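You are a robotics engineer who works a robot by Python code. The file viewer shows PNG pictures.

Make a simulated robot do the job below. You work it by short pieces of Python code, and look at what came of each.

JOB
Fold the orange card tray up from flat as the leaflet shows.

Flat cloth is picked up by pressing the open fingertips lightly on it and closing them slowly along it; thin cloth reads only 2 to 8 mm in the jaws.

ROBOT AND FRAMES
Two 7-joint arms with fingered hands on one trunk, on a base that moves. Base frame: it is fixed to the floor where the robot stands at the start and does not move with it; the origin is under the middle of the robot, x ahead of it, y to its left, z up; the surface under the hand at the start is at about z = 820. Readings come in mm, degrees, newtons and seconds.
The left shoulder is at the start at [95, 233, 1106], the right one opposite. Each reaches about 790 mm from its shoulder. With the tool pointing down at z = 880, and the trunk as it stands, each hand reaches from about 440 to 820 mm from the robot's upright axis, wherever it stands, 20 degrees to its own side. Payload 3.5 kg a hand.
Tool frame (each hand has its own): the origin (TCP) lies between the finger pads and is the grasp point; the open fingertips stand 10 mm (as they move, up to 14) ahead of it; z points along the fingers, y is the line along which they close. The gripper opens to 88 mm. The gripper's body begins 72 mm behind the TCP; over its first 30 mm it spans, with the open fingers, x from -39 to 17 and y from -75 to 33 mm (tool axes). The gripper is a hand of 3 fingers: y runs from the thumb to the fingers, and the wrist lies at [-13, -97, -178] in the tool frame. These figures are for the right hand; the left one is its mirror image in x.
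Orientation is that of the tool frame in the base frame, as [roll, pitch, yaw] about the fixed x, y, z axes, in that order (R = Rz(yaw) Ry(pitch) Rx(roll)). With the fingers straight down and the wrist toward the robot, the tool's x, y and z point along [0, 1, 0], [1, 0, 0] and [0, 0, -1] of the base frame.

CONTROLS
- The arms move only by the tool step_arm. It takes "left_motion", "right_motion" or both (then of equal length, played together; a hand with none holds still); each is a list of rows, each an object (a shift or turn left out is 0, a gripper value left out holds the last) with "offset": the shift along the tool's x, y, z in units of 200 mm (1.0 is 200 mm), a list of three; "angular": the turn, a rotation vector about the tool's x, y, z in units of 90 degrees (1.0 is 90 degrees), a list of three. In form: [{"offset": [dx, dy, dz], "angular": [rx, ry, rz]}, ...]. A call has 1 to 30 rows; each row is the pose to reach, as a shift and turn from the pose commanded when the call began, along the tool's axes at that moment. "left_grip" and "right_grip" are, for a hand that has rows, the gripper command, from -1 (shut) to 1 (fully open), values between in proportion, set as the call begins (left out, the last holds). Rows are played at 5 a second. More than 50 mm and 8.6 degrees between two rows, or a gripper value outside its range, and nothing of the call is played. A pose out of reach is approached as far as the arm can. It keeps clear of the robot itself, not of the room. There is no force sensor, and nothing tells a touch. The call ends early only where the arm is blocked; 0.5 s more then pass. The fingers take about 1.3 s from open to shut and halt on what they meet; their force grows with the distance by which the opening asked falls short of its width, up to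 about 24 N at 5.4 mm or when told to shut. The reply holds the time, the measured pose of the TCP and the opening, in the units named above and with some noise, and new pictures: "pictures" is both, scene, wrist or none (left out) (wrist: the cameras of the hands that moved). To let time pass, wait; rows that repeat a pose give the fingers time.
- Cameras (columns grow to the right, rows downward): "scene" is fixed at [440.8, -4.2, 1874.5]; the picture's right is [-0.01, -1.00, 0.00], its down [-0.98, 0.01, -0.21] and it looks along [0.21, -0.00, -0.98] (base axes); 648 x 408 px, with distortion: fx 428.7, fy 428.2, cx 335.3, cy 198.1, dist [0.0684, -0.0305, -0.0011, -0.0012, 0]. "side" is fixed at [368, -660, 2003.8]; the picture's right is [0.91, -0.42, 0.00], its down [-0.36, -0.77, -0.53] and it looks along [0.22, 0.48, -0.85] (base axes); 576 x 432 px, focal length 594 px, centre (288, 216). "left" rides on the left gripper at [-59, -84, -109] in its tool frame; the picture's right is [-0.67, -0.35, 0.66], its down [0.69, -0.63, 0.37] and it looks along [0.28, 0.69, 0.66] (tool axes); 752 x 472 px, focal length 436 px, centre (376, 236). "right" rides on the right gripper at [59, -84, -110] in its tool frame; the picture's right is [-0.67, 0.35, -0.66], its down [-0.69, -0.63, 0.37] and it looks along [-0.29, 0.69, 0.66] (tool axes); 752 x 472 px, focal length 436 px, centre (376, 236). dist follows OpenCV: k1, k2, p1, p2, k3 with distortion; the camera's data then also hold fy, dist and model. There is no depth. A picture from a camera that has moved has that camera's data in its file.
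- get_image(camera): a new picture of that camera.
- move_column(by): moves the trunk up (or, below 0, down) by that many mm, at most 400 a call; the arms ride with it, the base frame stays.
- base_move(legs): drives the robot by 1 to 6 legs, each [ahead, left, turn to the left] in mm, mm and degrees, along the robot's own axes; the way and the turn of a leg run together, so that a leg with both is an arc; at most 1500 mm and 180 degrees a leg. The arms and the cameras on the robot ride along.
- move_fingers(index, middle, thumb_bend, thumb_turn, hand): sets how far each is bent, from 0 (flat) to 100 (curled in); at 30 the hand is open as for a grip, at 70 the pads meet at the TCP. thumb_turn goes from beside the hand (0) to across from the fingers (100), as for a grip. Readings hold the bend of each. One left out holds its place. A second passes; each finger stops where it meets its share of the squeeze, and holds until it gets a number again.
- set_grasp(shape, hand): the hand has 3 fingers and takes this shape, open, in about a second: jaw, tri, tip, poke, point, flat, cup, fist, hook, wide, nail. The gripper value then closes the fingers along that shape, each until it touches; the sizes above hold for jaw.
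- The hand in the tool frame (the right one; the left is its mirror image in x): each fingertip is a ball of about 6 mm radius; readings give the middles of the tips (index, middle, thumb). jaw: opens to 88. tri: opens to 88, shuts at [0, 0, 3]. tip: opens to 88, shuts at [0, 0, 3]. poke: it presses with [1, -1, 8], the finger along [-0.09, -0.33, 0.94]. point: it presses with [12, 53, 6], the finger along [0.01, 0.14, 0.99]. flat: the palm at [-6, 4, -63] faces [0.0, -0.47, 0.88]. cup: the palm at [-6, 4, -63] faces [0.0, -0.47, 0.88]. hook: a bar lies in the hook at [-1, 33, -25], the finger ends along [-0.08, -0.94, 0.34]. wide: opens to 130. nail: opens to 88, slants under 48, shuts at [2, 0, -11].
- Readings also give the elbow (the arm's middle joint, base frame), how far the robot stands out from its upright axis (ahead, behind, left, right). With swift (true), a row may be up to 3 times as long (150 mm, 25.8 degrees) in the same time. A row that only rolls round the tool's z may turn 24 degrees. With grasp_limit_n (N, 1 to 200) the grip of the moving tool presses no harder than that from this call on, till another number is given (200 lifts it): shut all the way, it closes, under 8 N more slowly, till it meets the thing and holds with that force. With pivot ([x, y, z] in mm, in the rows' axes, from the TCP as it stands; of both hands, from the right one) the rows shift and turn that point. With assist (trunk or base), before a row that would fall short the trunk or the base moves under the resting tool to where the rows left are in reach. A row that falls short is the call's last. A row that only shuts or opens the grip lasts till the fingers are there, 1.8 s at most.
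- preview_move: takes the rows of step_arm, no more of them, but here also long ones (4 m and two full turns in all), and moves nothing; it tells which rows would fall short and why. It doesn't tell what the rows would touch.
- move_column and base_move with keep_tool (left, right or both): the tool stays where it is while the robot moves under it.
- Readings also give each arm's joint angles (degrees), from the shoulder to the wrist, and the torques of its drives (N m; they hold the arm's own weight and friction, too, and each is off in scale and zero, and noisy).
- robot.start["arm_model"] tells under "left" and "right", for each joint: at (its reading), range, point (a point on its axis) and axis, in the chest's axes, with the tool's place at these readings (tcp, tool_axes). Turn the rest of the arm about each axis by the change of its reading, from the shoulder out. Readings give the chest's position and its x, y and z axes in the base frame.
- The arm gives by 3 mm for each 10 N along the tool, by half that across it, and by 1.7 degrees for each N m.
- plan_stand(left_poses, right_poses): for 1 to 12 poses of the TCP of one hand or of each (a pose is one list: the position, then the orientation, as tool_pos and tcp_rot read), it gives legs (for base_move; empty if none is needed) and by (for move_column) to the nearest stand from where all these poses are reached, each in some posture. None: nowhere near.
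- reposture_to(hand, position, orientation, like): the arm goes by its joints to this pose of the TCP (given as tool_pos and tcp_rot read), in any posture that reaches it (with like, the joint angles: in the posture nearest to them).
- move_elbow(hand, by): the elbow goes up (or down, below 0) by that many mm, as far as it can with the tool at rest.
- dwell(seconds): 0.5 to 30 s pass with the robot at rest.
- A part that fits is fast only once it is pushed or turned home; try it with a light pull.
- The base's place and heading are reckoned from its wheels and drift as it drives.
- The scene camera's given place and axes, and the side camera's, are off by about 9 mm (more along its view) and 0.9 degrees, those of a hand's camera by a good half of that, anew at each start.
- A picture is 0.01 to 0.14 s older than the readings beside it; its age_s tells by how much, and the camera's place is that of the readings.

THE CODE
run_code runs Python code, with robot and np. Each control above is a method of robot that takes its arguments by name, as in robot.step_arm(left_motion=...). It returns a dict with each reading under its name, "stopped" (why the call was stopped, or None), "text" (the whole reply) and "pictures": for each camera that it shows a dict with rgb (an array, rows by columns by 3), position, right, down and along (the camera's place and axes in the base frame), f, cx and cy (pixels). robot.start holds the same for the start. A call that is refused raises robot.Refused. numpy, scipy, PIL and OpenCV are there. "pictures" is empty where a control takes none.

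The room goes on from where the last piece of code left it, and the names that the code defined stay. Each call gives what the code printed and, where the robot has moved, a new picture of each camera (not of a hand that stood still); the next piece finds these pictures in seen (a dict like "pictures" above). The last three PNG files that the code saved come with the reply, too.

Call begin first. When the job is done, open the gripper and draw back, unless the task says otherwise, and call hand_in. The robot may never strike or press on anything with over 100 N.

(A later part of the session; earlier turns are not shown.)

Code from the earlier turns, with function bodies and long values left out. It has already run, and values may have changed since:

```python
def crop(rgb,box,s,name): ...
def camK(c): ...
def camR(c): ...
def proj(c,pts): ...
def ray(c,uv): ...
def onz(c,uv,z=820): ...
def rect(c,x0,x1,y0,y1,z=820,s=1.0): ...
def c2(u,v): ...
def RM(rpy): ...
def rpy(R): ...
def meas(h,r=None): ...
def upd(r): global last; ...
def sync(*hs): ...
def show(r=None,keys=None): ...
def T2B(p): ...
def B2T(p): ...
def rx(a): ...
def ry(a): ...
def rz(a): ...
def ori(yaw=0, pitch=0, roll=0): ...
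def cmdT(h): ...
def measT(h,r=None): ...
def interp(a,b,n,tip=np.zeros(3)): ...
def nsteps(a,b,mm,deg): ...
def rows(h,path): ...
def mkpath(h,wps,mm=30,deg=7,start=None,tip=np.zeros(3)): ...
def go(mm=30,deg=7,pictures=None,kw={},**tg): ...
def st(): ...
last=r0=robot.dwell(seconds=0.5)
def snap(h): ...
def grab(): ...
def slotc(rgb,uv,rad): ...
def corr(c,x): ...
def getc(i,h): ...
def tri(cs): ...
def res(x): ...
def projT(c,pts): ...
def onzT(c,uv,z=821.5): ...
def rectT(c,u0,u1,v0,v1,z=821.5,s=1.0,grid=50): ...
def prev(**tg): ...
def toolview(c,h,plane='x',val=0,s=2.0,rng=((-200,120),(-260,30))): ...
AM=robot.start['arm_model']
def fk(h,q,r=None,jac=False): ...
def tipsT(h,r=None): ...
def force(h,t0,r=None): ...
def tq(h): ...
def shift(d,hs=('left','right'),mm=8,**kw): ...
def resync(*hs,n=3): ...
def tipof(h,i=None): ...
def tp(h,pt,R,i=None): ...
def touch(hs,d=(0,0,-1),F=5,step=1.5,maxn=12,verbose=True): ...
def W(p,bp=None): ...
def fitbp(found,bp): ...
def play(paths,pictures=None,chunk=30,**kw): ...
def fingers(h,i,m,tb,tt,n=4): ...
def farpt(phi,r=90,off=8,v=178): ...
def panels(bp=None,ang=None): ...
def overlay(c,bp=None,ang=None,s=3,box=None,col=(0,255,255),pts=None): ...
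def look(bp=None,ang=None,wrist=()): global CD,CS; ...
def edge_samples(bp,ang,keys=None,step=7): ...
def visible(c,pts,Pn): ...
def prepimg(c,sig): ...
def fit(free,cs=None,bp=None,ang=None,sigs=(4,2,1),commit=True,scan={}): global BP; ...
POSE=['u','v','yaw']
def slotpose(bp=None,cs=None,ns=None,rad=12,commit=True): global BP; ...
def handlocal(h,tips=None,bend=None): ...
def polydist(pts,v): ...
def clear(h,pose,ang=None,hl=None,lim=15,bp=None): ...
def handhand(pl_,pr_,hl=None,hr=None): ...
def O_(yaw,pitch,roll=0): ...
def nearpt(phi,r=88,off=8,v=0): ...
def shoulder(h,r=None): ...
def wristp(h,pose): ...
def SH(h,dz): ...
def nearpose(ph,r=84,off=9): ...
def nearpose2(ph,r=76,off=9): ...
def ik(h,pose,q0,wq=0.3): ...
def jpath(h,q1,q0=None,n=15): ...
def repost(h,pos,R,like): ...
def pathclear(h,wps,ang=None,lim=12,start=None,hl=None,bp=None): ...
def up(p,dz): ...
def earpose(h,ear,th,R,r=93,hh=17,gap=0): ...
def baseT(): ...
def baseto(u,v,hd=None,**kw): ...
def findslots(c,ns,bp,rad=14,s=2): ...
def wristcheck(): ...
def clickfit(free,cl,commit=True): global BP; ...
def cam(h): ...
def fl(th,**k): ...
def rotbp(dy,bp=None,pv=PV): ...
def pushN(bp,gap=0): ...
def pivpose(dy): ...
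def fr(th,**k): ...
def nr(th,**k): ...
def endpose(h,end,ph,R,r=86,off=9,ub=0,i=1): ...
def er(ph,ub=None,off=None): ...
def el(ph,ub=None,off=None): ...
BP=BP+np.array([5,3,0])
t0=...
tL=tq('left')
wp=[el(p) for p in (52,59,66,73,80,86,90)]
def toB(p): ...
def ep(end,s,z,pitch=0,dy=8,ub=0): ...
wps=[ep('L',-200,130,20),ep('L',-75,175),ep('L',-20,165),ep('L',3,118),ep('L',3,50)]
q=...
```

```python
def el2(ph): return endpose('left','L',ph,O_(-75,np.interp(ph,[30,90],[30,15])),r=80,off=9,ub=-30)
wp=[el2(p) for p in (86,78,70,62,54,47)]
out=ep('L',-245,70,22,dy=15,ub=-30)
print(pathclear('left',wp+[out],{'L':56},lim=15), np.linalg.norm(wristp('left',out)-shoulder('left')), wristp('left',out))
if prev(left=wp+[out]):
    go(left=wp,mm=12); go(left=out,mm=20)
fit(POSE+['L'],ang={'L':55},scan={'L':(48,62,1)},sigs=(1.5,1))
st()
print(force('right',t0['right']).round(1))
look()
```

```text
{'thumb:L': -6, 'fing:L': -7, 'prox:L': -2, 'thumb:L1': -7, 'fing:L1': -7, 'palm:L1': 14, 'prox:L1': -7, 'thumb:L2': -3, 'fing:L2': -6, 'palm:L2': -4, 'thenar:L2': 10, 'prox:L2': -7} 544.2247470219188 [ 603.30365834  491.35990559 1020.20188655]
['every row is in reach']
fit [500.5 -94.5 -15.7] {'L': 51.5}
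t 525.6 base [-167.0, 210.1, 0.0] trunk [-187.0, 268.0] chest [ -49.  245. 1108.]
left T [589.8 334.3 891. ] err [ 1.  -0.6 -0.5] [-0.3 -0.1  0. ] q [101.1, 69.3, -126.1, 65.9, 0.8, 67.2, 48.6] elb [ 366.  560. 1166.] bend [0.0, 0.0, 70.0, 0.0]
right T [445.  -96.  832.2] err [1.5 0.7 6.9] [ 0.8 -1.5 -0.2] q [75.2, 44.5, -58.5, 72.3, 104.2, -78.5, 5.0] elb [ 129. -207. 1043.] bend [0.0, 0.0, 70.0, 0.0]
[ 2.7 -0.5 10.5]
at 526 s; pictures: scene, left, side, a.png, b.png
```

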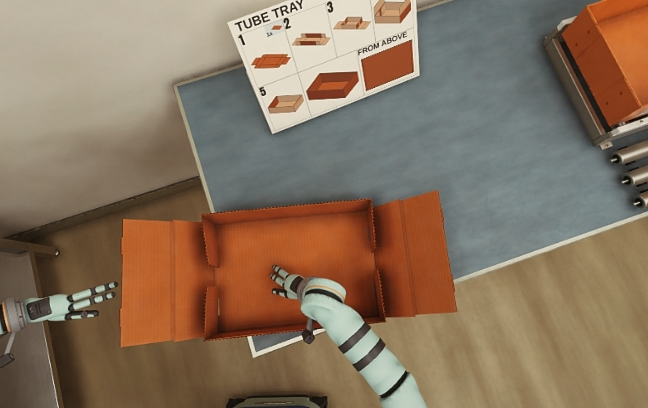

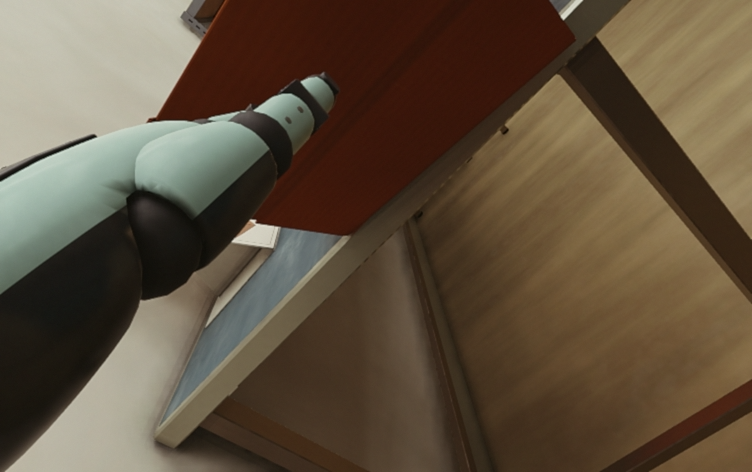

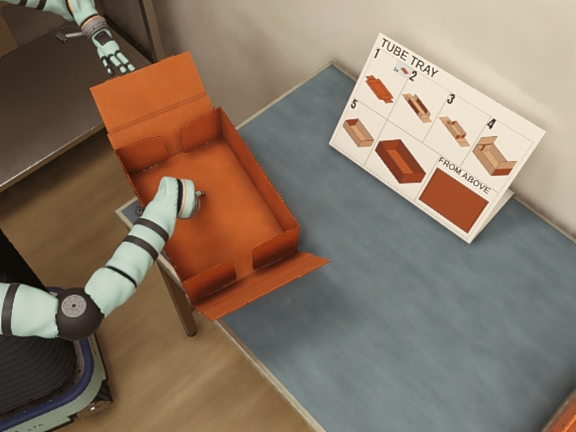

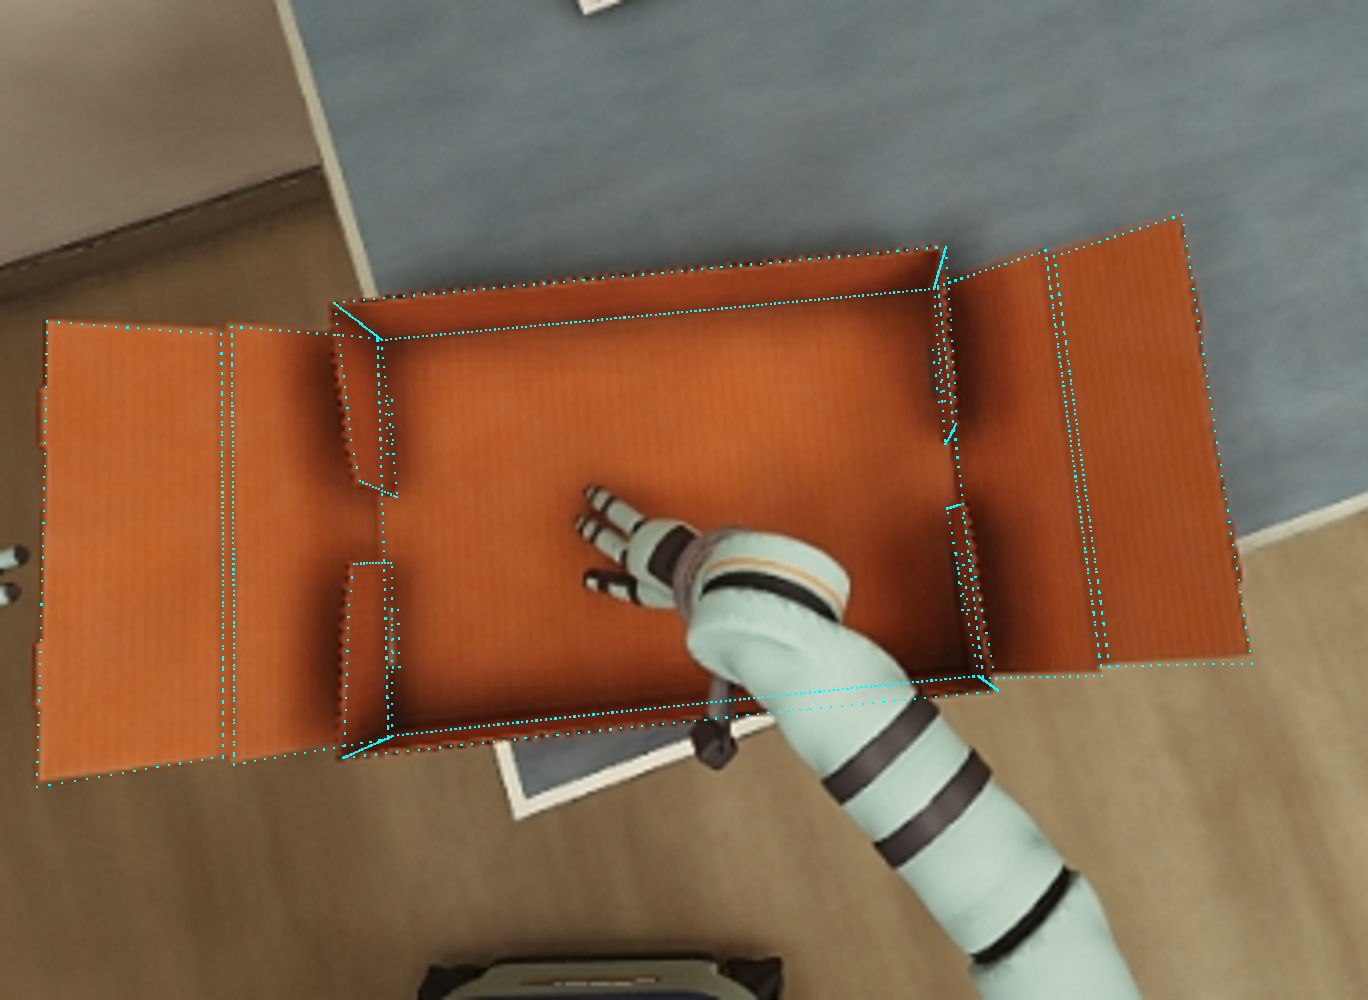

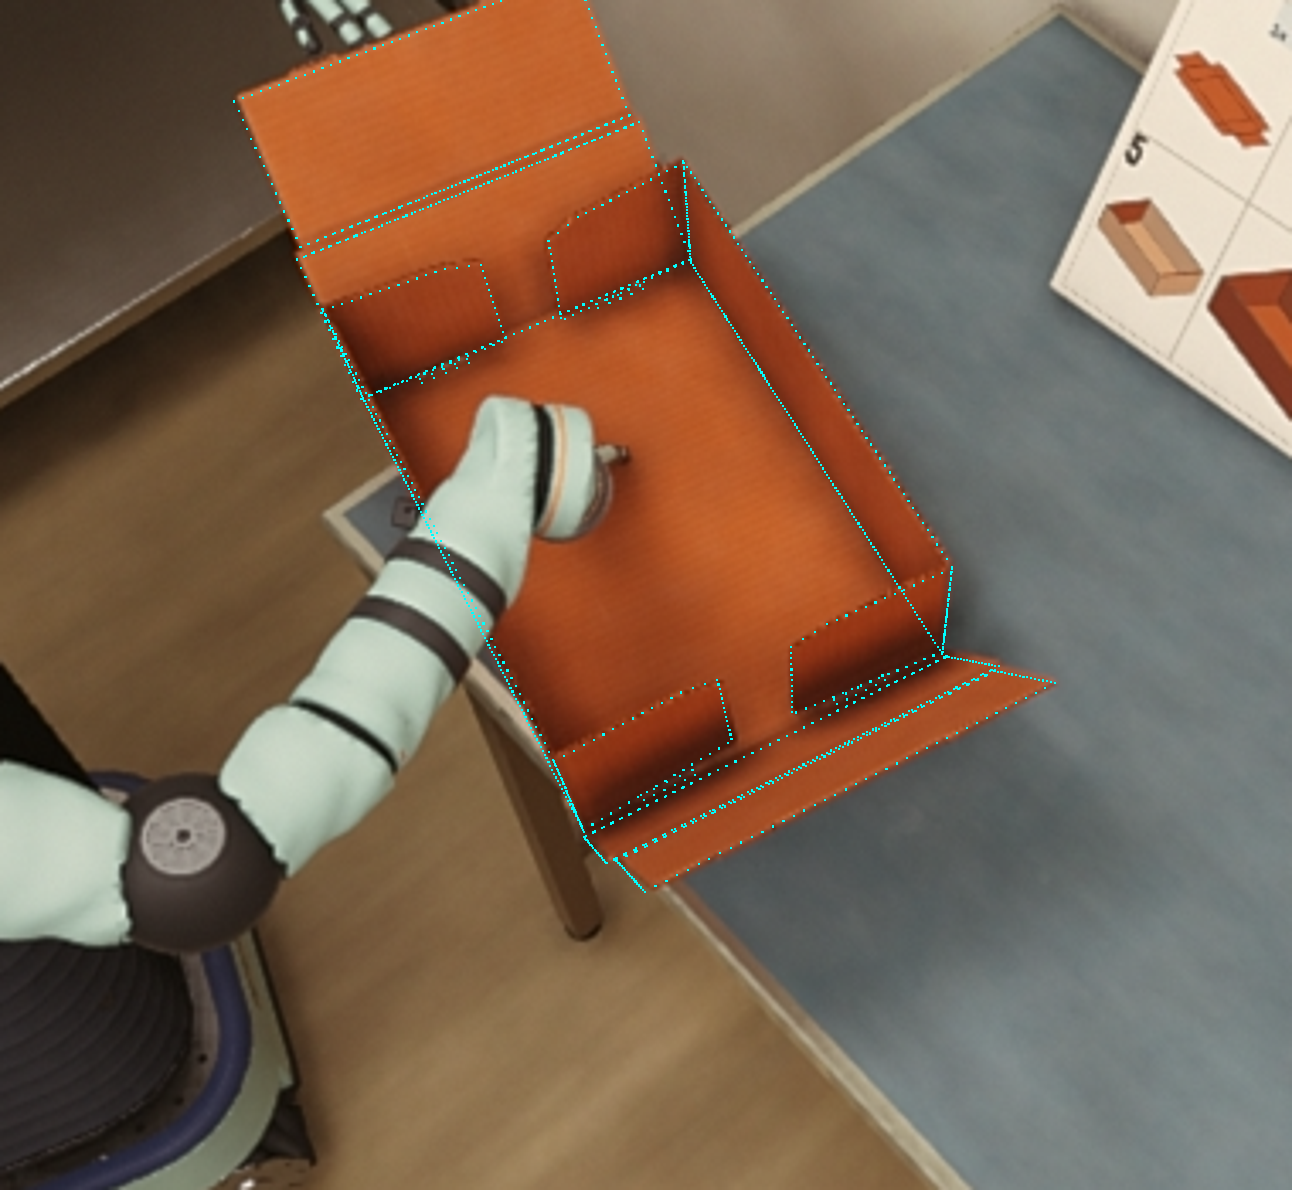

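```python
baseto(0,250,keep_tool='both')
st()
fingers('left',15,15,58,97)
wps=[ep('L',-215,130,20),ep('L',-75,175),ep('L',-20,165),ep('L',3,118),ep('L',3,50)]
for q0 in (np.array(last['left_joint angles']),np.array([70,60,-50,80,120,-80,10.])):
    q=q0
    for w in wps:
        q,e=ik('left',w,q); print(np.linalg.norm(wristp('left',w)-shoulder('left')).round(), q.round(), round(e,1), fk('left',q)[2][3].round())
print(prev(left=wps))
```

```text
base None [  5.6 245.3 -20.3]
t 528.2 base [-80.6, 231.7, 0.2] trunk [-186.0, 268.0] chest [  34.  240. 1106.]
left T [589.6 334.5 890.7] err [ 0.7 -0.4 -0.8] [-0.2 -0.1  0.1] q [106.6, 83.1, -127.7, 93.3, 1.5, 49.7, 51.0] elb [ 408.  611. 1194.] bend [0.0, 0.0, 70.0, 0.0]
right T [444.8 -96.4 830.8] err [1.3 0.4 5.5] [ 0.8 -1.5 -0.2] q [68.0, 58.1, -58.4, 97.7, 100.5, -76.0, 16.5] elb [ 150. -261. 1042.] bend [0.0, 0.0, 70.0, 0.0]
left [14.0, 15.0, 41.0, 39.0] [[-6.8, 67.5, -7.5], [9.0, 70.7, -2.1], [-51.7, -20.6, -10.7]]
493.0 [ 116.   75. -130.   84.   -6.   61.   58.] 0.0 [ 423.  574. 1219.]
487.0 [ 137.   49. -141.   86.   -7.   48.   89.] 0.0 [ 414.  437. 1303.]
496.0 [ 136.   42. -138.   83.   -4.   45.   93.] 0.0 [ 415.  397. 1297.]
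500.0 [ 130.   38. -136.   82.   -2.   38.   94.] 0.0 [ 428.  376. 1269.]
505.0 [ 121.   36. -134.   80.   -1.   32.   91.] 0.0 [ 447.  370. 1224.]
493.0 [ 51.  62. -21.  83. 143. -88. -33.] 0.0 [ 411.  602. 1019.]
487.0 [ 79.  50. -41.  86. 126. -95.  -1.] 0.0 [ 467.  493. 1076.]
496.0 [ 81.  43. -44.  83. 120. -92.   2.] 0.0 [ 470.  452. 1072.]
500.0 [ 78.  38. -45.  82. 113. -87.  -0.] 0.0 [ 466.  437. 1044.]
505.0 [ 71.  36. -46.  80. 106. -81.  -7.] 0.0 [ 454.  439. 1006.]
['every row is in reach']
True
at 533 s; pictures: scene, side
```

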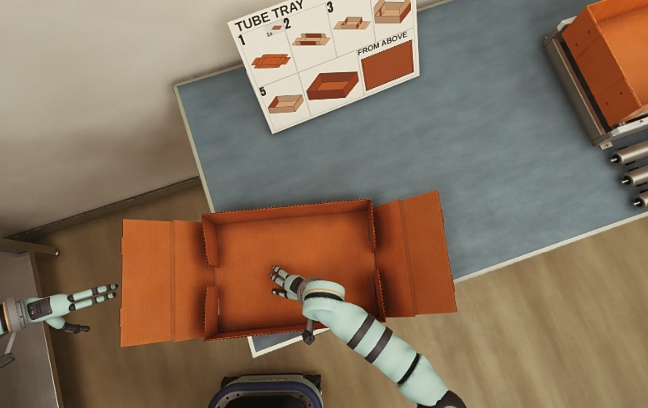

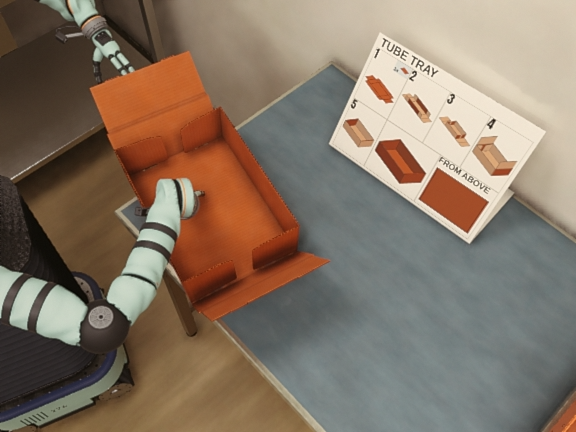

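```python
print(last['text'])
upd(robot.set_grasp(shape='jaw',hand='left')); print(last['left_bend'],last['left_fingertips'])
go(left=cmdT('left'),kw={'grasp_limit_n':200})
print(last['left_bend'])
fingers('left',15,15,58,97)
upd(robot.move_elbow(hand='left',by=-70)); st()
```

```text
time_s: 533.0
left_tool_pos: [435.3, 519.8, 890.5]
left_tcp_rot: [157.8, -0.1, 20.1]
left_opening: 82.3
left_shape: fingers
left_bend: [14.0, 15.0, 41.0, 39.0]
left_fingertips: [[-6.8, 67.5, -7.5], [9.0, 70.7, -2.1], [-51.7, -20.6, -10.7]]
left_joint angles: [106.7, 83.2, -127.7, 93.4, 1.5, 49.7, 51.0]
left_joint torques: [9.03, 1.43, 2.91, -2.63, 0.58, 0.56, -0.07]
left_elbow: [163.4, 718.1, 1194.9]
right_tool_pos: [450.6, 65.8, 830.4]
right_tcp_rot: [-167.0, 0.5, 146.5]
right_opening: 80.7
right_shape: flat
right_bend: [0.0, 0.0, 70.0, 0.0]
right_fingertips: [[10.4, 81.1, -20.6], [-8.5, 88.7, -15.9], [34.3, 46.6, -40.2]]
right_joint angles: [67.8, 58.4, -58.2, 98.2, 100.2, -75.6, 16.5]
right_joint torques: [12.41, 5.46, 4.12, 1.53, 0.15, 0.1, 0.15]
right_elbow: [229.3, -193.6, 1043.1]
trunk travel left (down, up): [-186.0, 268.0]
robot x, y, heading: [-80.6, 231.7, 0.2]
stands out: [599.0, 258.0, 552.0, 500.0]
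chest position: [-51.5, 237.4, 1106.4]
chest axes: [[0.9813, 0.0031, -0.1926], [-0.0033, 1.0, -0.0004], [0.1926, 0.001, 0.9813]]
[30.0, 30.0, 35.0, 96.0] [[-5.2, 49.8, 2.1], [9.1, 50.8, 3.0], [-1.8, -49.0, 1.7]]
[31.0, 30.0, 30.0, 97.0]
left [15.0, 15.0, 48.0, 97.0] [[-6.7, 66.1, -5.9], [8.9, 71.2, -1.5], [-4.2, -22.0, 3.0]]
t 539.7 base [-80.6, 231.7, 0.2] trunk [-186.0, 268.0] chest [  37.  241. 1106.]
left T [590.  335.6 891.2] err [ 1.1  0.8 -0.3] [-0.2 -0.1  0.1] q [69.8, 87.2, -76.7, 94.1, -30.8, 50.2, 76.5] elb [ 384.  653. 1128.] bend [15.0, 15.0, 48.0, 97.0]
right T [444.8 -93.6 831.8] err [1.3 3.1 6.5] [ 1.  -2.1 -0.2] q [67.9, 58.5, -57.9, 98.4, 100.3, -75.5, 16.5] elb [ 147. -262. 1043.] bend [0.0, 0.0, 70.0, 0.0]
at 540 s; pictures: scene, left, side
```

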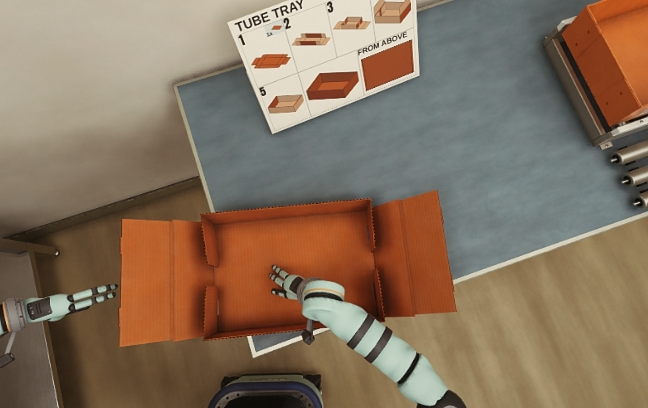

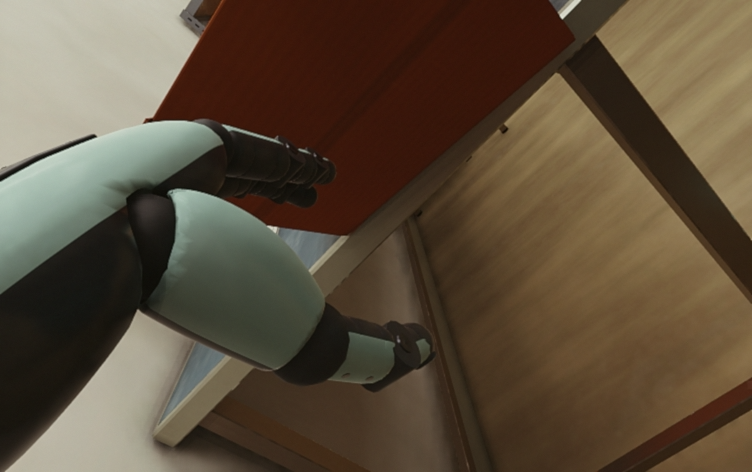

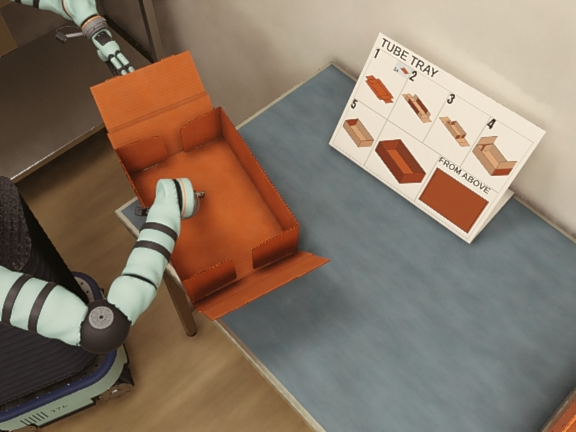

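```python
fit(POSE+['L'],sigs=(1.5,1))
def rolltip(ph,ps,r=66,off=9):
    d=lambda a:np.array([-np.cos(np.radians(a)),np.sin(np.radians(a))]); n=lambda a:np.array([-np.sin(np.radians(a)),-np.cos(np.radians(a))])
    return 108*d(ph)+7*d(ph+ps/2)+r*d(ph+ps)+off*n(ph+ps)
def rp(end,ph,ps,pitch,r=66,off=9,ub=5,dy=8):
    t=1 if end=='L' else -1; h='left' if end=='L' else 'right'; s,z=rolltip(ph,ps,r,off)
    return tp(h,W([ub,t*(193-s),z]),O_(-t*(90-dy),pitch),1)
SEQ=[(52,0,32),(58,4,31),(65,8,29),(72,13,26),(78,18,23),(84,23,20),(89,29,17),(90,38,13),(90,48,9),(90,60,5)]
pre=rp('L',52,0,32,off=35)
print(pathclear('left',[pre],lim=15))
for ph,ps,pt in SEQ:
    w=rp('L',ph,ps,pt); a={'L':ph,'L1':ps/2,'L2':ps/2}
    print(ph,ps,toB(w[0]).round(),clear('left',w,a,lim=10),handhand(w,cmdT('right')))
wp=[pre]+[rp('L',*x) for x in SEQ]
if prev(left=wp):
    go(left=pre,mm=20); tL=tq('left')
    go(left=wp[1:],mm=9)
    print(force('left',tL).round(1),force('right',t0['right']).round(1))
    fit(POSE+['L','L1','L2'],ang={'L':89,'L1':30,'L2':30},sigs=(2,1)); look(wrist=('left','right')); st()
```

```text
fit [501.3 -93.7 -15.8] {'L': 51.3}
{}
52 0 [-12. 369.  98.] {'fing:L2': 3} (277, 'fing', 'fing')
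58 4 [-12. 351. 114.] {'fing:L2': 3} (266, 'fing', 'fing')
65 8 [-12. 329. 129.] {'fing:L2': 3} (252, 'fing', 'prox')
72 13 [-13. 304. 142.] {'fing:L2': 3} (235, 'fing', 'prox')
78 18 [-13. 281. 150.] {'fing:L2': 3} (217, 'fing', 'palm')
84 23 [-13. 257. 154.] {'fing:L2': 3} (196, 'fing', 'palm')
89 29 [-13. 236. 155.] {'fing:L2': 3} (177, 'fing', 'palm')
90 38 [-13. 224. 155.] {'fing:L2': 3} (164, 'fing', 'palm')
90 48 [-14. 215. 153.] {'fing:L2': 3} (152, 'fing', 'palm')
90 60 [-14. 206. 147.] {'fing:L2': 3} (138, 'fing', 'palm')
['every row is in reach']
[-1.2  3.7  3.5] [ 0.2 -0.2  2.3]
fit [ 498.1 -100.9  -15.3] {'L': 86.5, 'L1': 29.6, 'L2': 29.3}
t 547.1 base [-80.6, 231.7, 0.2] trunk [-186.0, 268.0] chest [  36.  239. 1106.]
left T [547.5 106.8 968.7] err [ 3.5 -1.1  0. ] [-0.3  0.1  0.3] q [112.2, 56.5, -100.0, 90.4, -53.9, 44.0, 126.1] elb [ 460.  475. 1212.] bend [14.0, 13.0, 51.0, 97.0]
right T [443.9 -95.8 831. ] err [0.4 0.9 5.7] [ 0.9 -1.7 -0.2] q [68.0, 58.6, -58.1, 98.5, 100.4, -75.9, 16.8] elb [ 148. -260. 1043.] bend [0.0, 1.0, 70.0, 0.0]
at 547 s; pictures: scene, left, side, a.png, b.png, c.png
```

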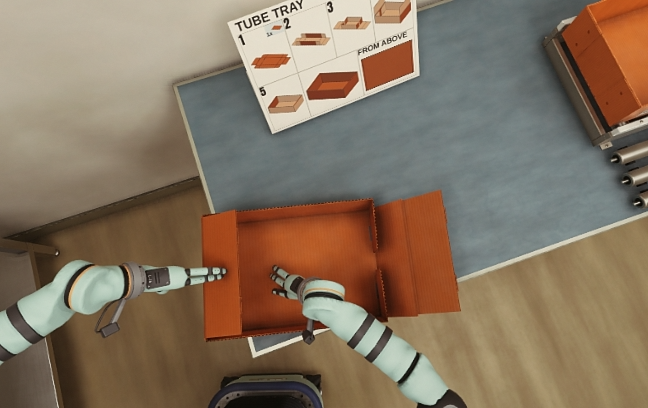

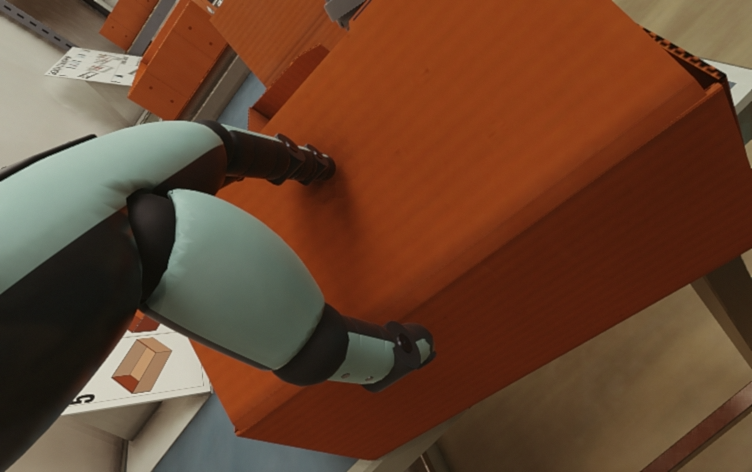

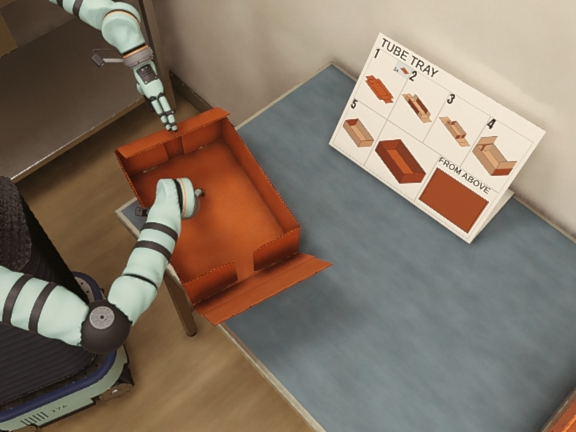

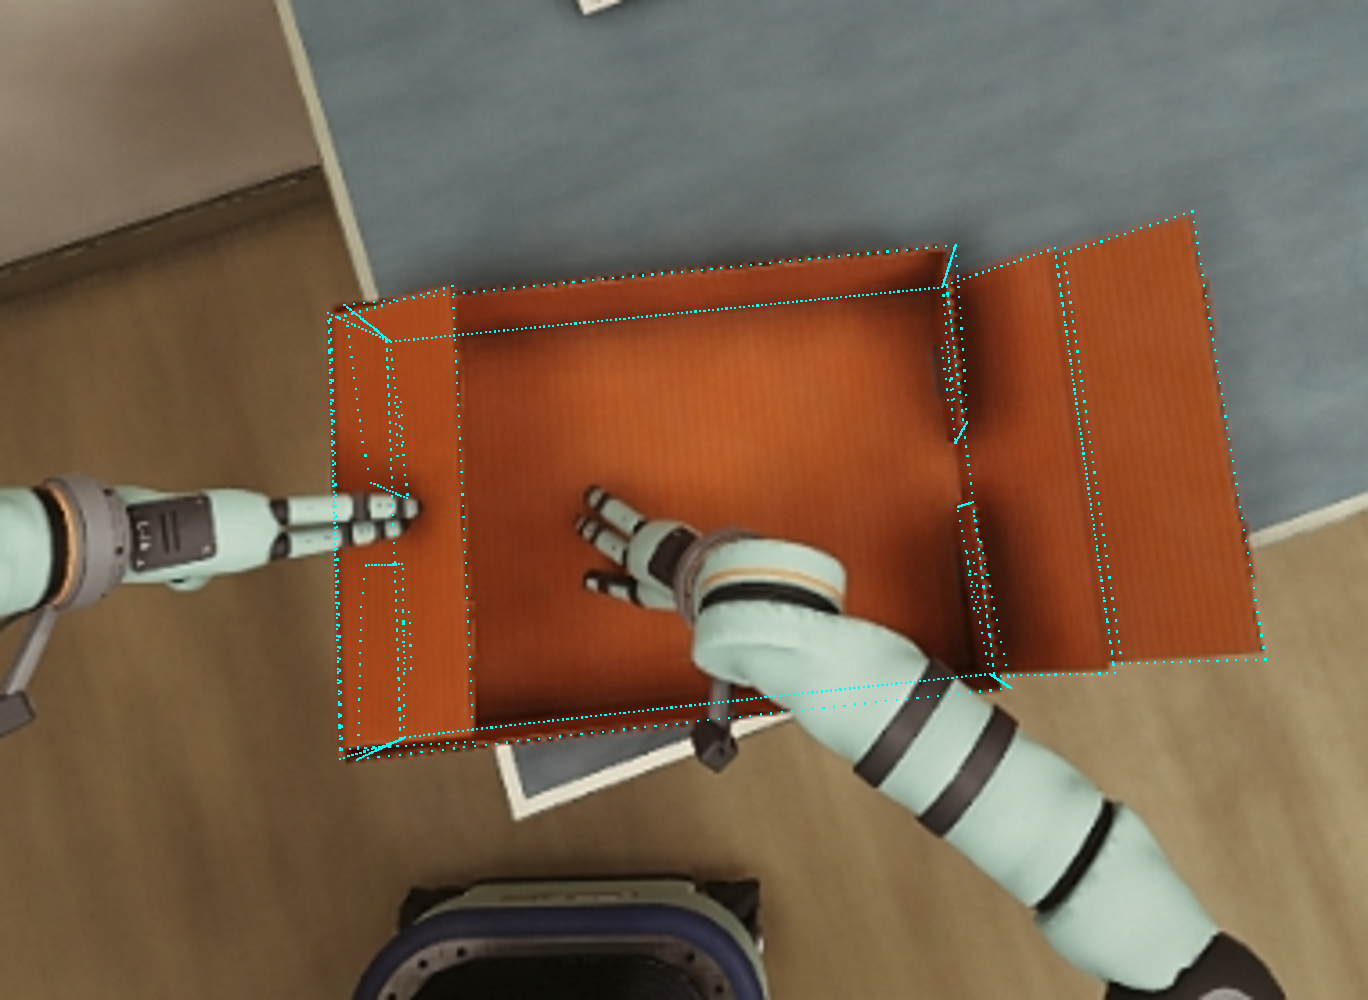

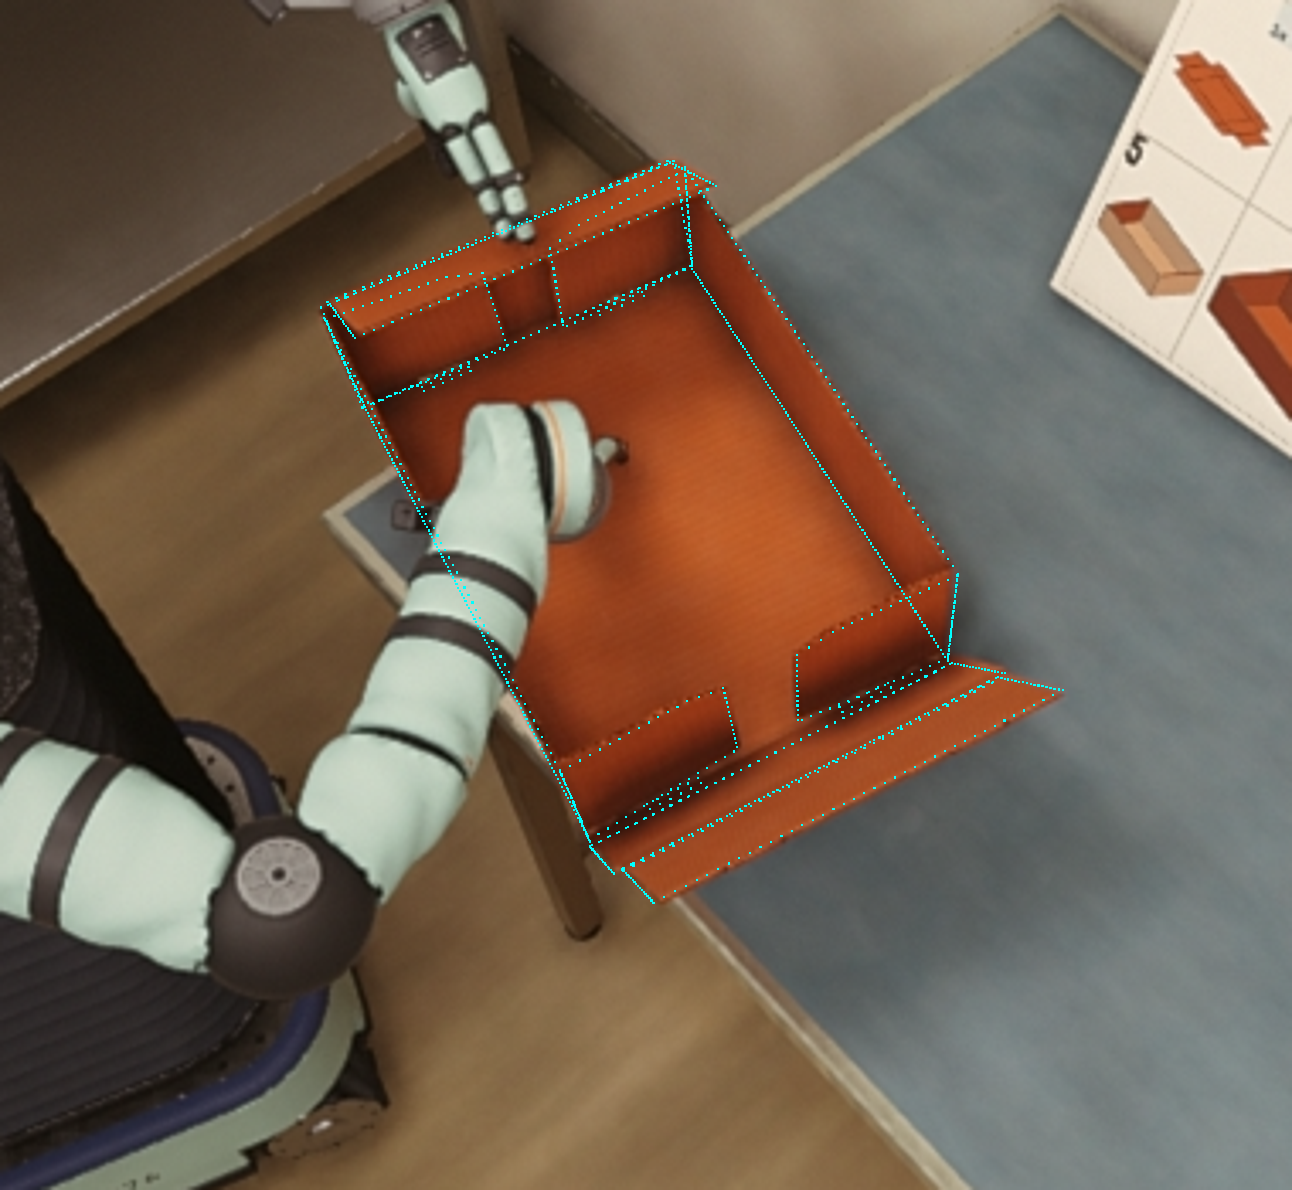

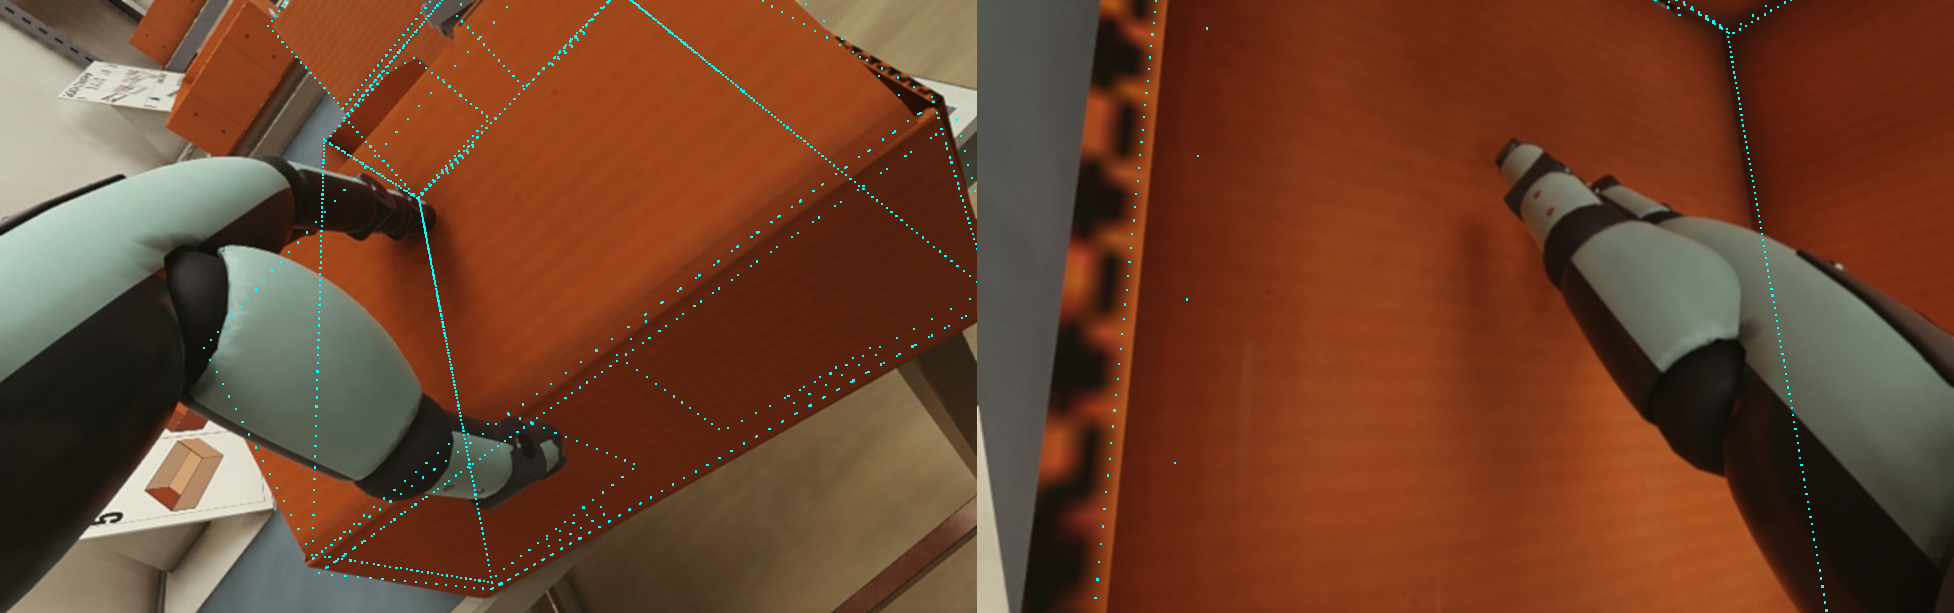

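```python
shift([0,0,-1.5],['right'])
fit(POSE+['L','L1','L2'],cs=[cam('scene'),cam('side'),cam('left')],sigs=(2,1.2),commit=False)
wp=[rp('L',90,ps,pt,ub=9) for ps,pt in ((68,3),(76,1),(84,0),(92,0))]
for w,ps in zip(wp,(68,76,84,92)): print(toB(w[0]).round(),clear('left',w,{'L':88,'L1':ps/2,'L2':ps/2},lim=15),handhand(w,cmdT('right')))
if prev(left=wp):
    go(left=wp,mm=6)
    print(force('left',tL).round(1),force('right',t0['right']).round(1))
    fit(POSE+['L','L1','L2'],ang={'L':88,'L1':45,'L2':45},sigs=(2,1)); look(wrist=('left',)); st()
    print(toB(tipsT('left')).round(1))
```

```text
fit [500.2 -97.6 -15.5] {'L': 87.2, 'L1': 28.5, 'L2': 30.4}
[-16. 192. 145.] {'fing:L2': -1} (119, 'fing', 'palm')
[-16. 187. 138.] {'fing:L2': 0} (110, 'fing', 'palm')
[-16. 184. 130.] {'thumb:L': 14, 'thumb:L1': 12, 'thumb:L2': 12, 'fing:L2': 0} (102, 'fing', 'palm')
[-16. 182. 121.] {'thumb:L': 5, 'thumb:L1': 5, 'thumb:L2': 6, 'fing:L2': 1} (94, 'fing', 'palm')
['every row is in reach']
[-3.9  1.5  3.9] [-0.7  0.8  4. ]
fit [ 498.1 -101.9  -15.4] {'L': 86.2, 'L1': 44.3, 'L2': 45.0}
t 550.4 base [-80.7, 231.6, 0.2] trunk [-186.0, 268.0] chest [  35.  239. 1105.]
left T [532.8  77.5 943. ] err [ 1.5 -1.3  0.9] [-0.6 -0.1 -0.1] q [114.4, 48.7, -104.2, 87.9, -56.9, 41.7, 133.3] elb [ 460.  434. 1213.] bend [14.0, 11.0, 40.0, 99.0]
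right T [444.  -95.9 831.1] err [0.5 0.9 7.3] [ 0.9 -1.8 -0.1] q [67.9, 58.5, -58.0, 98.3, 100.4, -75.7, 16.3] elb [ 148. -260. 1043.] bend [0.0, 0.0, 70.0, 0.0]
[[-12.3 115.8 129.2]
 [  1.3 107.7 126.6]
 [-21.5 203.3 118.3]]
at 550 s; pictures: scene, left, side, a.png, b.png, c.png
```

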